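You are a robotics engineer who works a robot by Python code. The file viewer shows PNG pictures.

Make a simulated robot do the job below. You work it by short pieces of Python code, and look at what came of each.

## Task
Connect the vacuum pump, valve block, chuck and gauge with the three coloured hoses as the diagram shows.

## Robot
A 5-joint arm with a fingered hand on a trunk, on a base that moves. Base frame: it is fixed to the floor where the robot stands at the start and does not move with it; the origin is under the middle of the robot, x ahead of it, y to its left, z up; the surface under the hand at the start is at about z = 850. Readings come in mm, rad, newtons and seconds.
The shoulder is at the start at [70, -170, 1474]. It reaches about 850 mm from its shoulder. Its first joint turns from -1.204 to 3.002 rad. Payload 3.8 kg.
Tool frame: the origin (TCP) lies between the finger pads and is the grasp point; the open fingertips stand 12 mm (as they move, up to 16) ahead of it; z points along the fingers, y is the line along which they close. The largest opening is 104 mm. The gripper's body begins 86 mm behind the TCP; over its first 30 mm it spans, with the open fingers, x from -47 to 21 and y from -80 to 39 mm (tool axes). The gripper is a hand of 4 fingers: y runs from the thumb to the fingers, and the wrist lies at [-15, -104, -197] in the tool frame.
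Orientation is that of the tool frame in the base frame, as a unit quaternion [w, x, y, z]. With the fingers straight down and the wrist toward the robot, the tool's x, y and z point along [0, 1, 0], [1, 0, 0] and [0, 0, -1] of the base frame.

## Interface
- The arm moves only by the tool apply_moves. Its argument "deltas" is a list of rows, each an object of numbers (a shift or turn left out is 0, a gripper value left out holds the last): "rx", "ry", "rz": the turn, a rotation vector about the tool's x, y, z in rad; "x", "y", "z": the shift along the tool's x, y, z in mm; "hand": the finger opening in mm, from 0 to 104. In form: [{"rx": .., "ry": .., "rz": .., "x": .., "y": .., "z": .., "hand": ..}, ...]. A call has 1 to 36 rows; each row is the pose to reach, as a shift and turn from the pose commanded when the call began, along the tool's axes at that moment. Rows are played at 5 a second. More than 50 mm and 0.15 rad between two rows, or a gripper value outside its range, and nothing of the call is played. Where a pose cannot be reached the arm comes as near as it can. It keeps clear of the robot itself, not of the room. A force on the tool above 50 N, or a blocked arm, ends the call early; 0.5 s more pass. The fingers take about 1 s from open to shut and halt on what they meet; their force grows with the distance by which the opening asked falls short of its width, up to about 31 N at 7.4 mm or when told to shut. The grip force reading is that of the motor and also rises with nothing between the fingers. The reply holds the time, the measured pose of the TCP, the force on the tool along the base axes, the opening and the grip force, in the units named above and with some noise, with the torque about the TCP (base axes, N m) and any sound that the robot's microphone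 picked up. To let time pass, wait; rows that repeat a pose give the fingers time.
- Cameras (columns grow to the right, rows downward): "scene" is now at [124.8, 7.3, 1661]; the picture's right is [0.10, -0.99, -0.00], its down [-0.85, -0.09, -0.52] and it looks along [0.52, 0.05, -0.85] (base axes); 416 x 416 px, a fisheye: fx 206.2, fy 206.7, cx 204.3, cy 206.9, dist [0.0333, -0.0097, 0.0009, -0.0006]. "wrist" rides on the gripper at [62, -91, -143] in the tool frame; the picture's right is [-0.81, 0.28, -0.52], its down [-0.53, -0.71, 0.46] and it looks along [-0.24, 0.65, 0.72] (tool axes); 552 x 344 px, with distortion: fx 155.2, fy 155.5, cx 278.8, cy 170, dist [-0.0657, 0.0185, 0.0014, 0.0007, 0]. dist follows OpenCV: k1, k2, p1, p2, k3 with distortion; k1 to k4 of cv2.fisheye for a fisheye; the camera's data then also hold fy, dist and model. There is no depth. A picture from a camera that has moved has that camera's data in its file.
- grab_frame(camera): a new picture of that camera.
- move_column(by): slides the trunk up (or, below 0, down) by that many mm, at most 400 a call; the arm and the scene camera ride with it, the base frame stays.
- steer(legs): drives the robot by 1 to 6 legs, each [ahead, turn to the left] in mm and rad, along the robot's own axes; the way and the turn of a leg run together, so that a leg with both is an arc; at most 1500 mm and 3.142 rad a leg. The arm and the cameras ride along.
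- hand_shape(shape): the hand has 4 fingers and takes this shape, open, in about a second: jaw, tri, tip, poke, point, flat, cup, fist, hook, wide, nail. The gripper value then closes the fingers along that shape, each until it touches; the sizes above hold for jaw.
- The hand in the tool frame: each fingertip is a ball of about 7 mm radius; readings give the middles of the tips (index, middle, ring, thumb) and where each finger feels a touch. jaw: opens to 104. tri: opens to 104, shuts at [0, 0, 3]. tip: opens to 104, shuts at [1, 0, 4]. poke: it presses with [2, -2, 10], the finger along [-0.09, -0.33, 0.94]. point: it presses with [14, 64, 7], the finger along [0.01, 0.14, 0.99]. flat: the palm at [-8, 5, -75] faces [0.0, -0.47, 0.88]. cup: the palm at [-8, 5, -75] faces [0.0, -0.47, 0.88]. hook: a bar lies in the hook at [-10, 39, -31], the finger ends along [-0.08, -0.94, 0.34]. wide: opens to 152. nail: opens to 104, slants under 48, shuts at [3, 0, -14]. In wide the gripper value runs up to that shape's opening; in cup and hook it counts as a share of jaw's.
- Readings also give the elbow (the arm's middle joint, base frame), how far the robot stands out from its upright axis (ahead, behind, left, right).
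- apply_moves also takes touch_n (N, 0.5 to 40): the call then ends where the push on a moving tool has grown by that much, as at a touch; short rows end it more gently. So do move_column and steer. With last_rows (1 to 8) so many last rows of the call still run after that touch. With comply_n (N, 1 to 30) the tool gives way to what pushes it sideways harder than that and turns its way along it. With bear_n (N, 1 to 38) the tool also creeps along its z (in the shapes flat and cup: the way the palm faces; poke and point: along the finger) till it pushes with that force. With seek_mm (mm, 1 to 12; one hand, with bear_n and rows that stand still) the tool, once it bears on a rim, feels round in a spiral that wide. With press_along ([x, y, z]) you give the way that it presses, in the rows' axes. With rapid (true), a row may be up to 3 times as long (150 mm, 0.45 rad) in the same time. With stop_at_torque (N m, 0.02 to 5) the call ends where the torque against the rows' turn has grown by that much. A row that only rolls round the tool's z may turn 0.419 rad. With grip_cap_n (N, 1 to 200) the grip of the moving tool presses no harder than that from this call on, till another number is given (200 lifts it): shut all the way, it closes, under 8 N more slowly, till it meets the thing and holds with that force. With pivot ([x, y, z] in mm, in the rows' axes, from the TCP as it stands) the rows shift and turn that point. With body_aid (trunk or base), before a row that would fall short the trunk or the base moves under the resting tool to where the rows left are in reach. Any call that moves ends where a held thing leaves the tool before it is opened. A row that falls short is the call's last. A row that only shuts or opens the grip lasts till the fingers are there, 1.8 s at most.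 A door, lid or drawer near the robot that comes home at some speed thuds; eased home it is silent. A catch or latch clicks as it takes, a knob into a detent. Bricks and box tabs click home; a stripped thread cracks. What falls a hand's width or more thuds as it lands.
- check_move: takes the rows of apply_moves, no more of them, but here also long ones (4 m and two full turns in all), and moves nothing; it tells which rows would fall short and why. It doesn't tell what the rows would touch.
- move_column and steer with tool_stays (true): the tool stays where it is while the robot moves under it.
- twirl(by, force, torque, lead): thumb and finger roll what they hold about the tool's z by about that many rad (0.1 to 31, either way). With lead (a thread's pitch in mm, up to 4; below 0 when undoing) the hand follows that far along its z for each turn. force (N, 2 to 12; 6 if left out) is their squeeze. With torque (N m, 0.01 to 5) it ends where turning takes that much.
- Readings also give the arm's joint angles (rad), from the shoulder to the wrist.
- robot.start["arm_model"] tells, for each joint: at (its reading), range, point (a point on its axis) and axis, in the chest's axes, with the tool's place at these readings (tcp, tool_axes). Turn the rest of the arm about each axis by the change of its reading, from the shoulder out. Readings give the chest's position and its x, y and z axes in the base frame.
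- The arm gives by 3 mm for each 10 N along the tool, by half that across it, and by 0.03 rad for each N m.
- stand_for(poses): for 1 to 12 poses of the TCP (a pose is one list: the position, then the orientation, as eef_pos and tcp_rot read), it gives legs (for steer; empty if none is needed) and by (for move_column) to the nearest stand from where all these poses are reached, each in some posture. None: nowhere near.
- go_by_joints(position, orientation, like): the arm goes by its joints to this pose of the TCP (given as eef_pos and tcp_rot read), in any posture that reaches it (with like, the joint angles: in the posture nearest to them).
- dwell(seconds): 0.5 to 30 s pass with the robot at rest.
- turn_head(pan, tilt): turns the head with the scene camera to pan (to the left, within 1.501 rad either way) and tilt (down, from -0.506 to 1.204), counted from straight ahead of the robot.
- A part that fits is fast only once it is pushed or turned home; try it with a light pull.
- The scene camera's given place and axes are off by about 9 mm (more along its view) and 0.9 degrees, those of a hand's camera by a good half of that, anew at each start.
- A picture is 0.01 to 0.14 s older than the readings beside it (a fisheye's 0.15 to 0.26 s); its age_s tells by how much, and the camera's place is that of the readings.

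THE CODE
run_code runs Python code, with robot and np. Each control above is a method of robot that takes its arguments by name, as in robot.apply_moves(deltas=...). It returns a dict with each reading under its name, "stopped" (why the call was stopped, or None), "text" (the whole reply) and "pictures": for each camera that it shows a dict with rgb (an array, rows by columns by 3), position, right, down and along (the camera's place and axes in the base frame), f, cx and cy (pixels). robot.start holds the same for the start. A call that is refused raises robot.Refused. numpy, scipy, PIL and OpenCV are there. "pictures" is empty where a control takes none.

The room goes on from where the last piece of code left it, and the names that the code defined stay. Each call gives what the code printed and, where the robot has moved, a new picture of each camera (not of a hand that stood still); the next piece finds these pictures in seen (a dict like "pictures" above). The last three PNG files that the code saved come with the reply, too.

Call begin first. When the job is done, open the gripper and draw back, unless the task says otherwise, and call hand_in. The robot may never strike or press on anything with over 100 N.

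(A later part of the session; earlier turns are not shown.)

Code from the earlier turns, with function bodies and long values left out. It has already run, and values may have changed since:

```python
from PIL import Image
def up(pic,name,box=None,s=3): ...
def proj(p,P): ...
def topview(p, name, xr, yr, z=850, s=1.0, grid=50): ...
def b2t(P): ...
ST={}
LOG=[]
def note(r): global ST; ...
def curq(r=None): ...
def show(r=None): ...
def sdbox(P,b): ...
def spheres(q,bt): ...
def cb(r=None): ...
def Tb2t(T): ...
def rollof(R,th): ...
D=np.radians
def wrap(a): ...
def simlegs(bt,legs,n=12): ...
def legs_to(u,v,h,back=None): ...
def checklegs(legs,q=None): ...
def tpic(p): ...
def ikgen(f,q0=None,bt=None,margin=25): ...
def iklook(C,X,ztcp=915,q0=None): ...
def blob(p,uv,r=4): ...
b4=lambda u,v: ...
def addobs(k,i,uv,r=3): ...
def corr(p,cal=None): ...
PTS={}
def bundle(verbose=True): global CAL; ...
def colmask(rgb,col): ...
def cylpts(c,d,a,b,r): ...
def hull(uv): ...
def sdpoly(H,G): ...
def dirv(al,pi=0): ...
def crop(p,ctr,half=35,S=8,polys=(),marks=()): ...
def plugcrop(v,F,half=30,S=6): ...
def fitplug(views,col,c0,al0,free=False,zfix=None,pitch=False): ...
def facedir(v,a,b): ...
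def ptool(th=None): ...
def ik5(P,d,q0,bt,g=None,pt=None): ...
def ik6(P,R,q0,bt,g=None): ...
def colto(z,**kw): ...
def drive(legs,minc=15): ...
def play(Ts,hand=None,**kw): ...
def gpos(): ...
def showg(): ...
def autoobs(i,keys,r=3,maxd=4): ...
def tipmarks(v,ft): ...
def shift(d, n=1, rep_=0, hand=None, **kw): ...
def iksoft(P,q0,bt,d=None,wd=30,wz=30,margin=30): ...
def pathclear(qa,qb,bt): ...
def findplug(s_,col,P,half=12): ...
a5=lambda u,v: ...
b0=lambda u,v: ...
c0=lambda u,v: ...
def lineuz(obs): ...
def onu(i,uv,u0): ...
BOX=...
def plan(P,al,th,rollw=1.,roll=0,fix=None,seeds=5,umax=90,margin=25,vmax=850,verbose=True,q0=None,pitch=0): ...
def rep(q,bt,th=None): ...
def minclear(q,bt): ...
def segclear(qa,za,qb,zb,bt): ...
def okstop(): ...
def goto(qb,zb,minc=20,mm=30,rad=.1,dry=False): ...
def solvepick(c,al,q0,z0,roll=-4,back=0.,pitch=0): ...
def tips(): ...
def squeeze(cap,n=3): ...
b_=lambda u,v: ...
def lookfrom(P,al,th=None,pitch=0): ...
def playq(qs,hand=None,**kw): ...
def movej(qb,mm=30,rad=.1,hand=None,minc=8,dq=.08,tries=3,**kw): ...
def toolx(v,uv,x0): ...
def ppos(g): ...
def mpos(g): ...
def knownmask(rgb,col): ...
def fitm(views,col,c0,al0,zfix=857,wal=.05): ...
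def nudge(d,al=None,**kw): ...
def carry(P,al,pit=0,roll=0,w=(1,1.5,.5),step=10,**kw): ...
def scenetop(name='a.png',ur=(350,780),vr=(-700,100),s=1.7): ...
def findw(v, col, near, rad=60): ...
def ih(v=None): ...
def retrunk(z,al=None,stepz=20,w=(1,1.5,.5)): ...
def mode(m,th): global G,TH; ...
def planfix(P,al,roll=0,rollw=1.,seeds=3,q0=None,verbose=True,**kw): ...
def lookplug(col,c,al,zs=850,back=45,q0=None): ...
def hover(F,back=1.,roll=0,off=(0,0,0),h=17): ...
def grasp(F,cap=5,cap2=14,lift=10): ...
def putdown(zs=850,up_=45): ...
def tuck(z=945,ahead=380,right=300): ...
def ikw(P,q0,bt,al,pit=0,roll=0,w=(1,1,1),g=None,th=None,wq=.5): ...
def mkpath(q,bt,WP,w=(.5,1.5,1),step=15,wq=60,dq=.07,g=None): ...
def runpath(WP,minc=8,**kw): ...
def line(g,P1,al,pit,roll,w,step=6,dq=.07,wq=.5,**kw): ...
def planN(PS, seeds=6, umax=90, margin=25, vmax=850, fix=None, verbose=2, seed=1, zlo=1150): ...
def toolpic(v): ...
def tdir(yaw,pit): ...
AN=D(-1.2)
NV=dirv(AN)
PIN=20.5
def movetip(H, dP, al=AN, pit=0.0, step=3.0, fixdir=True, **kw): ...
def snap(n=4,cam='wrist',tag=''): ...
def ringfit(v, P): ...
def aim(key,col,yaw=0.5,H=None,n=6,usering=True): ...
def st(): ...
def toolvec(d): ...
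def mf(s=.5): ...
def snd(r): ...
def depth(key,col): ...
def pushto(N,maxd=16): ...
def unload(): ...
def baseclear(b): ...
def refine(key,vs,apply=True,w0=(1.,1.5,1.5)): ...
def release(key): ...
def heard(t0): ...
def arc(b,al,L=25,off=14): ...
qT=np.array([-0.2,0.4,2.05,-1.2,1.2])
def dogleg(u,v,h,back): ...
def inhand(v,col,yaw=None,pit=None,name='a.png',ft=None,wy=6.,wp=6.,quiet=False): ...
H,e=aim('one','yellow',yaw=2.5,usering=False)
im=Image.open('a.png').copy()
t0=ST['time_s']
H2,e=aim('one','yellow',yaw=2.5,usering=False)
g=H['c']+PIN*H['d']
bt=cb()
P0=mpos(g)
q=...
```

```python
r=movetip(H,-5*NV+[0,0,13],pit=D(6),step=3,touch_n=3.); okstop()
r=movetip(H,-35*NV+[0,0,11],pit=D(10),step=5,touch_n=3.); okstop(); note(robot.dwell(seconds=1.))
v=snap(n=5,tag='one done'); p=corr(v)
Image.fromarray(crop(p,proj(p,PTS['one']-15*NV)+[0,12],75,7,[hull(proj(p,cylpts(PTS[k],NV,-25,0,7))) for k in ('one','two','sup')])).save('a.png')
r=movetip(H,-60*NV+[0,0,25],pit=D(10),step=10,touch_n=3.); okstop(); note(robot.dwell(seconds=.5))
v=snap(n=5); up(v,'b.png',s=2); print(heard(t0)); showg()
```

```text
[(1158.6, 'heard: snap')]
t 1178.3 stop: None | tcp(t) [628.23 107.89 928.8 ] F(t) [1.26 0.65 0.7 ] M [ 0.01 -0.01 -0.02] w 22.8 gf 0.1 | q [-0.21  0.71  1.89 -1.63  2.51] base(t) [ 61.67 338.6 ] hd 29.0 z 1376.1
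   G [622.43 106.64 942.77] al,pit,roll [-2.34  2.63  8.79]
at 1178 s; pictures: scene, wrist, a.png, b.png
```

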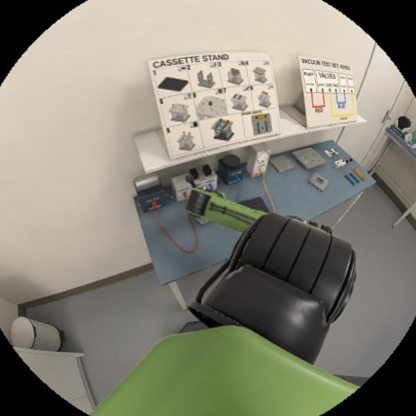

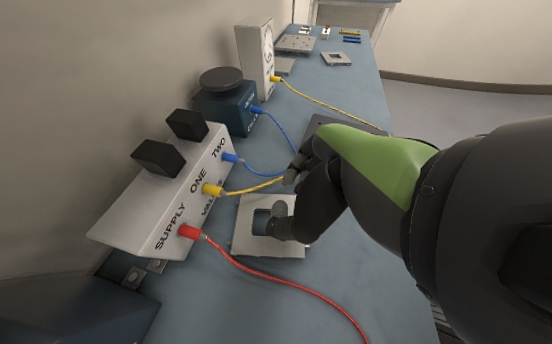

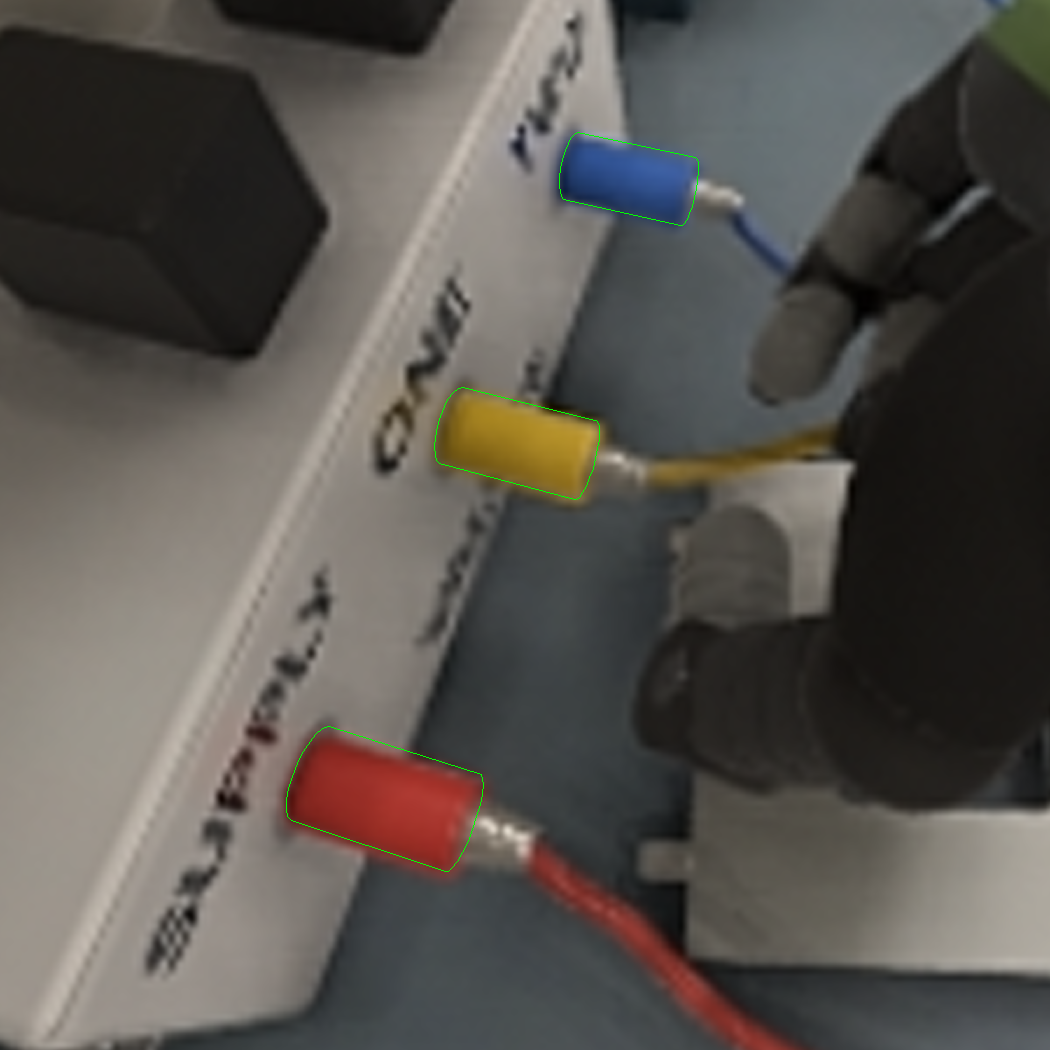

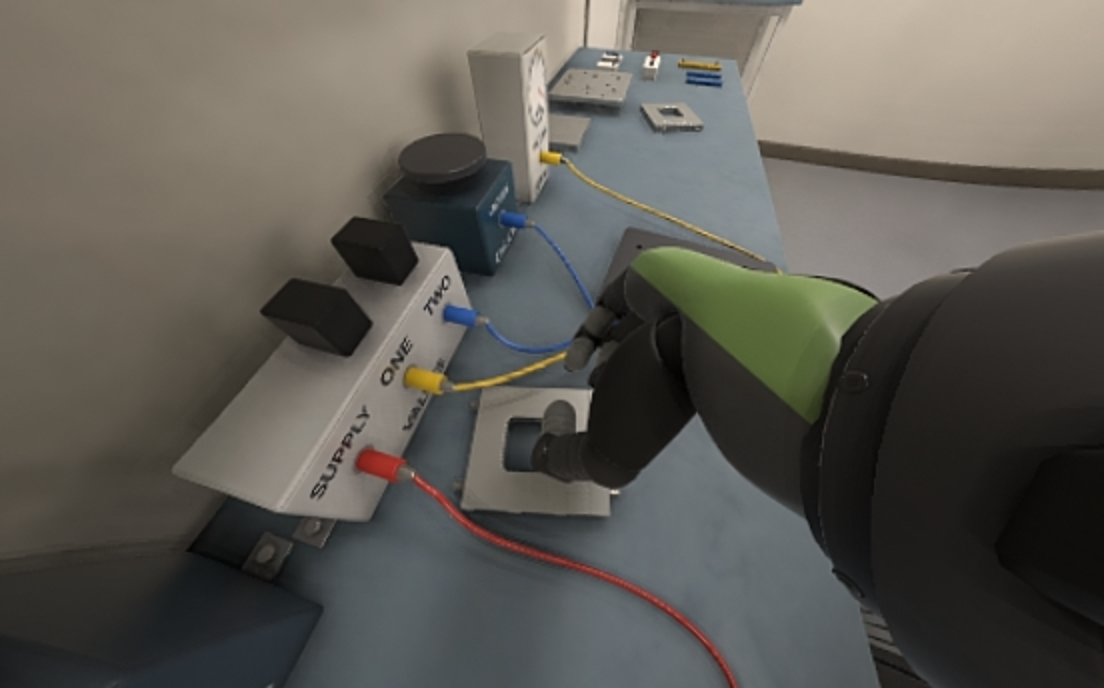

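```python
runpath([([580,150,970],20),([570,260,985],50)],w=(.5,.7,.4),step=15,wq=20,minc=20)
goto(qT,1430,minc=30)
legs=[[-170,0],[0,D(-29)]]; print(checklegs(legs)); r=drive(legs); assert r; okstop(); show()
note(robot.turn_head(pan=-0.35,tilt=0.75)); note(robot.dwell(seconds=1.))
v=snap(n=5); up(v,'a.png',s=2.4)
s_=snap(cam='scene',n=6); up(s_,'b.png',(60,20,400,300),3.6)
topview(s_,'c.png',(380,800),(-620,420),850,1.3,50);
```

```text
q [-0.37  0.76  2.15 -1.59  2.28] z 1376 G [580. 150. 970.] al,pit,roll [19.4  -0.66  5.58] {}
  q [-0.32  0.58  2.25 -1.38  1.73] z 1376 G [570. 260. 985.] al,pit,roll [50.28  1.01  5.51] {}
rows 17 min clearance 38
goto: clearance 62, 2 steps
{'table': 146, 'shelf': 72, 'wall': 219, 'inst': 139, 'gauge': 352, 'lever': 187, 'disc': 306, 'pump': 131, 'motor': 122, 'brk': 123, 'leg': 48, 'cab': 533, 'edge': 89, 'wallb': 450}
t 1188.3 stop: None | tcp(t) [362.2  -29.29 981.5 ] F(t) [ 0.28  0.54 -0.5 ] M [-0.    0.02 -0.01] w 22.8 gf 0.1 | q [-0.2   0.4   2.05 -1.21  1.2 ] base(t) [-86.03 256.63] hd -0.5 z 1429.3
at 1191 s; pictures: scene, wrist, a.png, b.png, c.png
```

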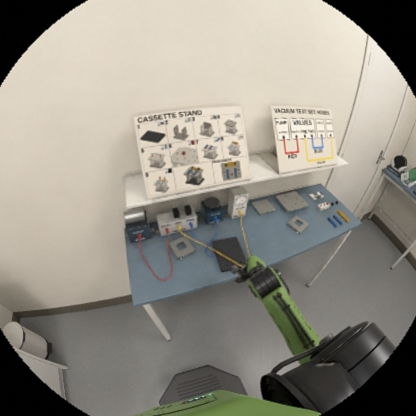

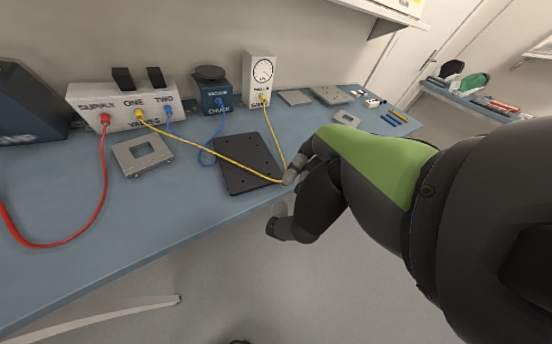

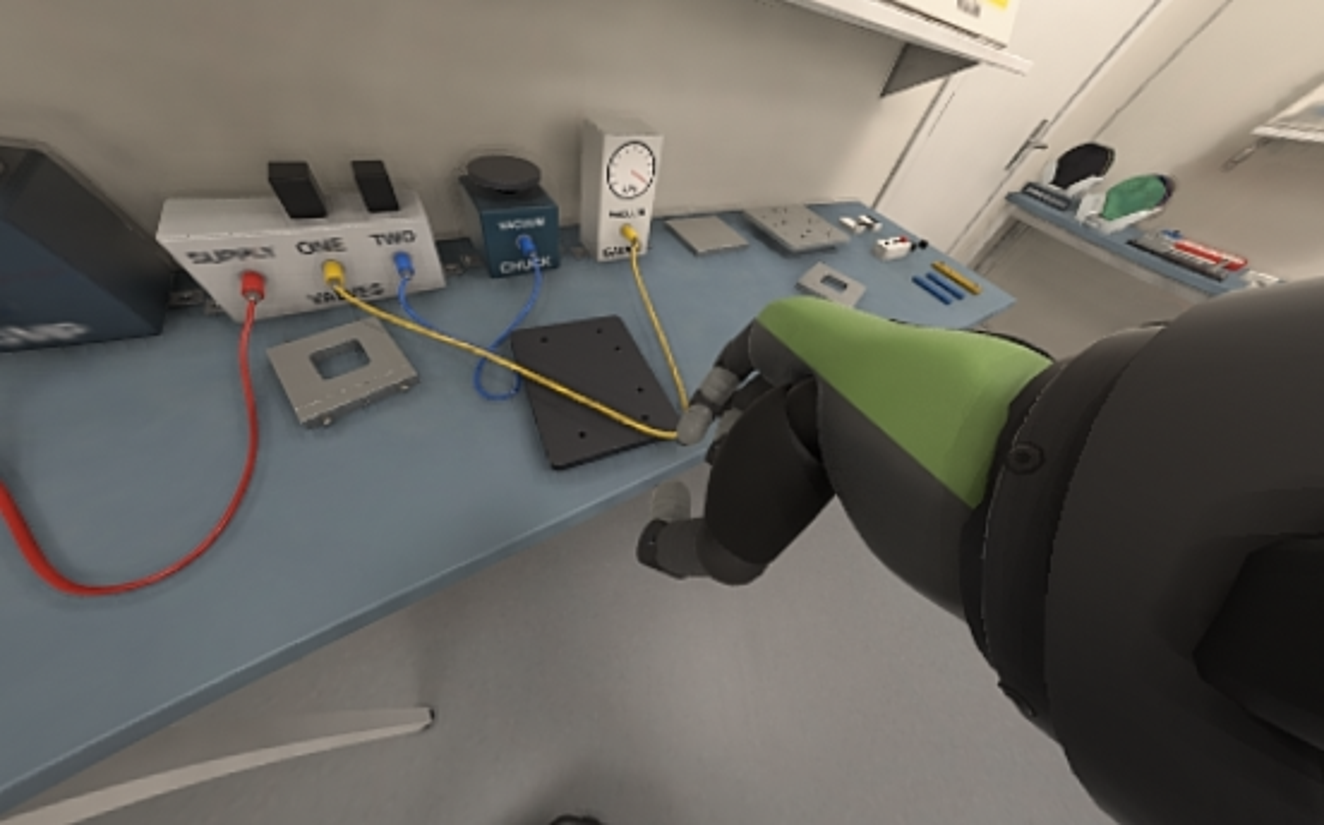

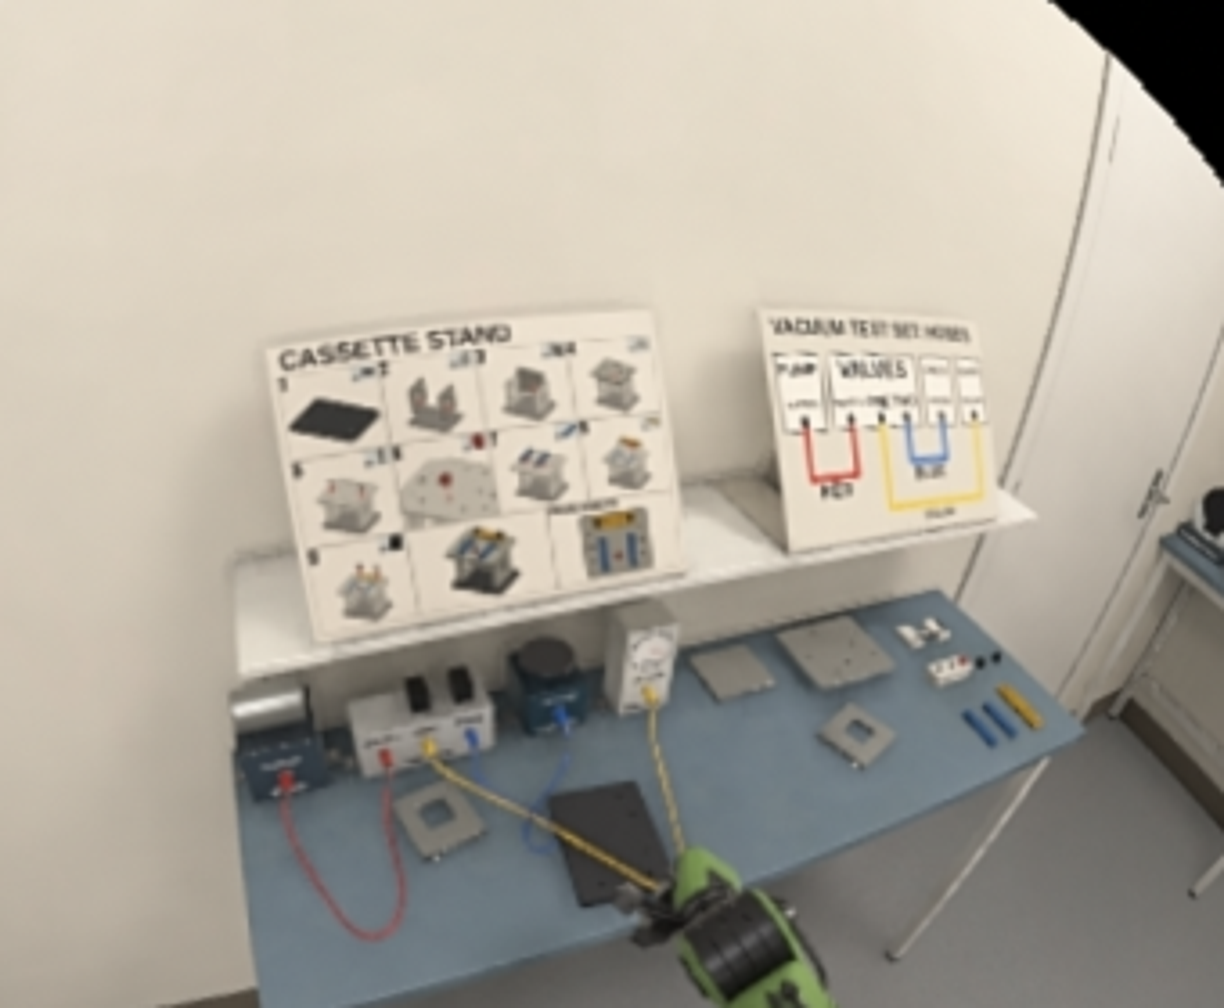

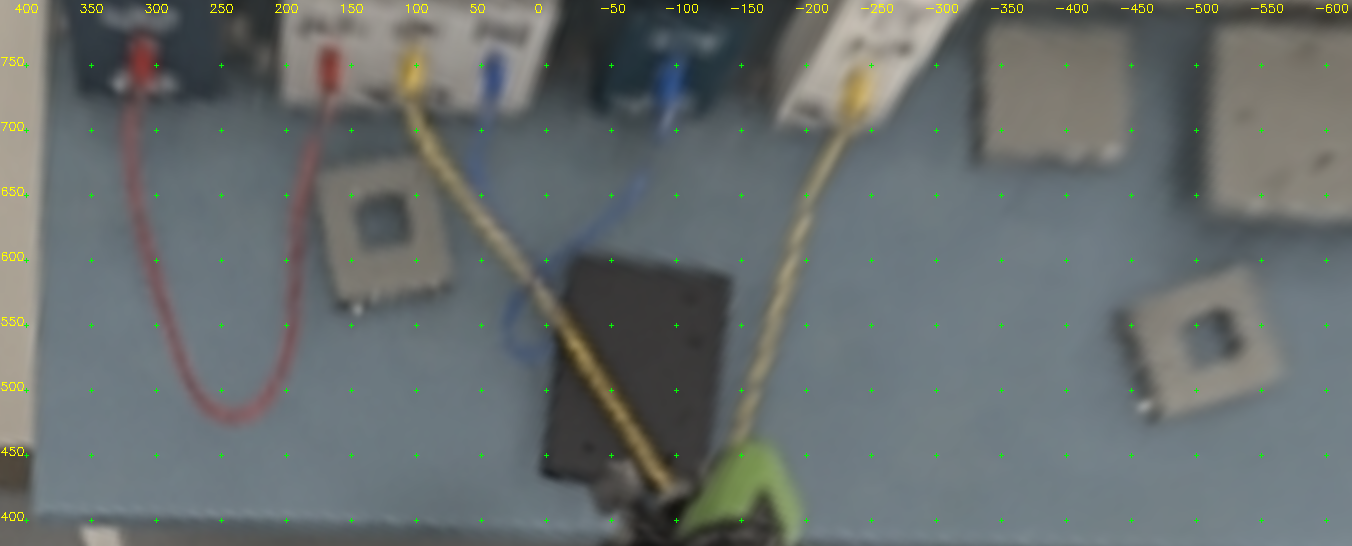

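```python
note(robot.apply_moves(deltas=[{'hand':70.}]*3))
legs=[[-130,0],[0,D(-12)]]; print(checklegs(legs)); r=drive(legs); assert r; okstop(); show(); print(mf(2.))
note(robot.turn_head(pan=-0.15,tilt=0.7)); note(robot.dwell(seconds=2.))
v=snap(n=5); up(v,'a.png',s=2.4)
s_=snap(cam='scene',n=6); now=topview(s_,None,(350,800),(-1000,420),850,1.,50)
s0=dict(s_); p0=robot.start['pictures']['scene']
for k in ('position','right','down','along'): s0[k]=b2t(p0[k])
s0['rgb']=p0['rgb']; then=topview(s0,None,(350,800),(-1000,420),850,1.,50)
Image.fromarray(np.vstack([then,now])).save('c.png')
print([(l['time_s'],x) for l in LOG for x in l['text'].split('\n') if 'heard' in x])
```

```text
{'table': 162, 'shelf': 285, 'wall': 464, 'inst': 365, 'gauge': 372, 'lever': 386, 'disc': 364, 'pump': 470, 'motor': 479, 'brk': 465, 'leg': 202, 'cab': 607, 'edge': 236, 'wallb': 597}
t 1194.2 stop: None | tcp(t) [ 163.48 -115.33  981.3 ] F(t) [-0.09 -0.29  0.5 ] M [0.01 0.04 0.02] w 70.4 gf 0.1 | q [-0.19  0.4   2.05 -1.2   1.2 ] base(t) [-216.09  257.39] hd -12.6 z 1428.6
[0.18 0.21 0.04]
[(89.5, 'heard: thud'), (597.4, 'heard: snap'), (716.3, 'heard: snap'), (795.5, 'heard: snap'), (888.6, 'heard: snap'), (1013.5, 'heard: snap'), (1158.6, 'heard: snap')]
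at 1199 s; pictures: scene, wrist, a.png, c.png
```

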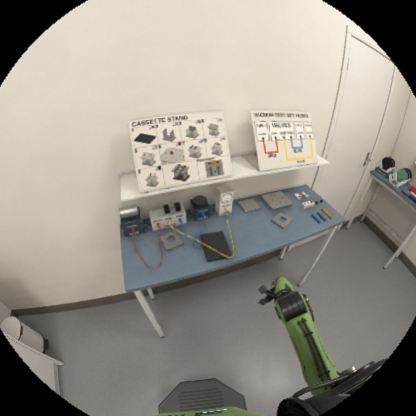

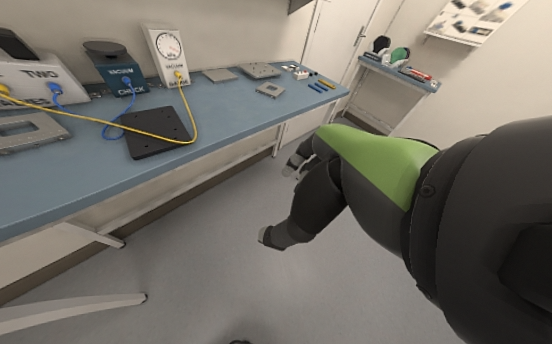

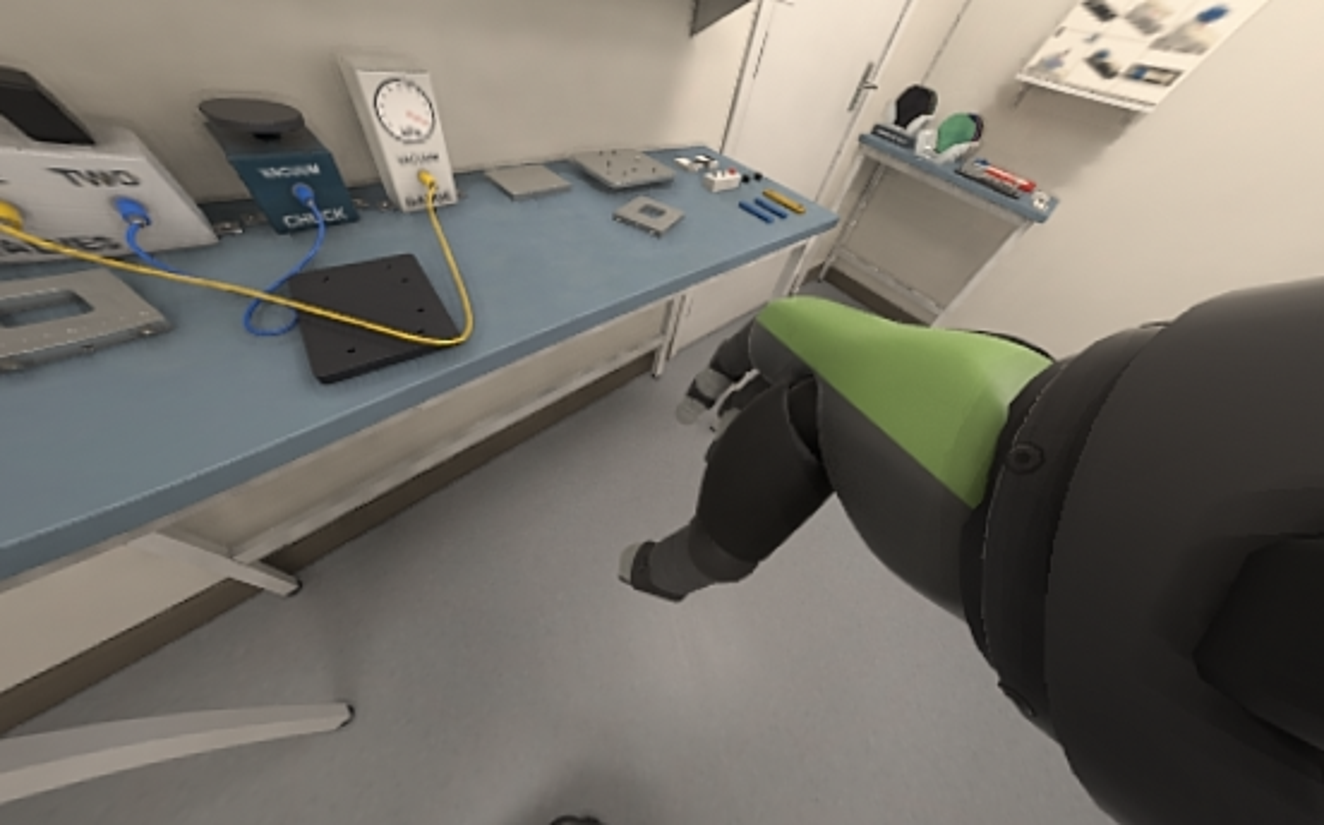

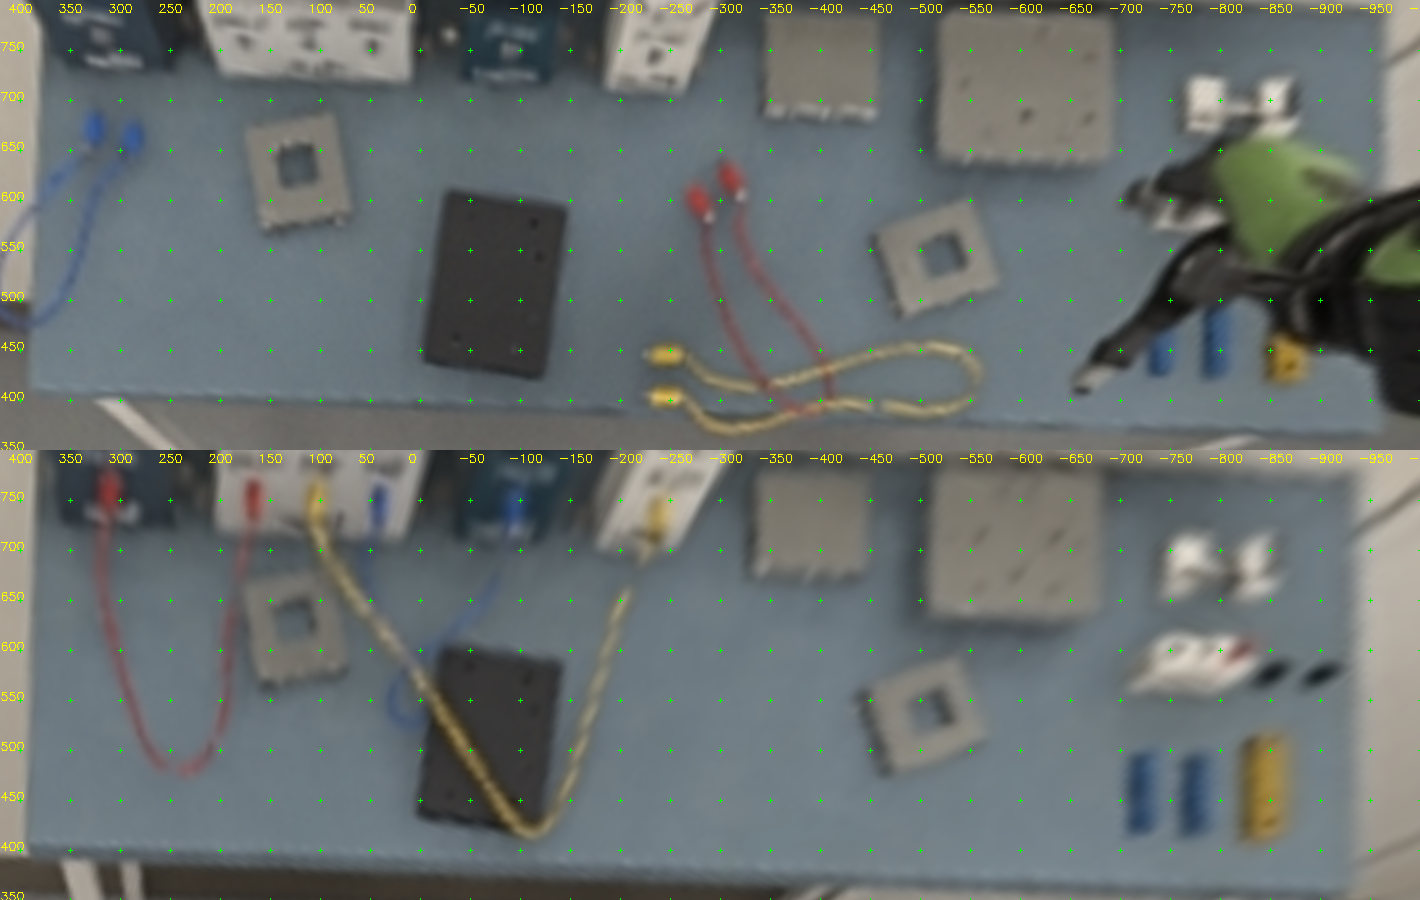

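Request:
hand_in()

```text
Handed in.
```

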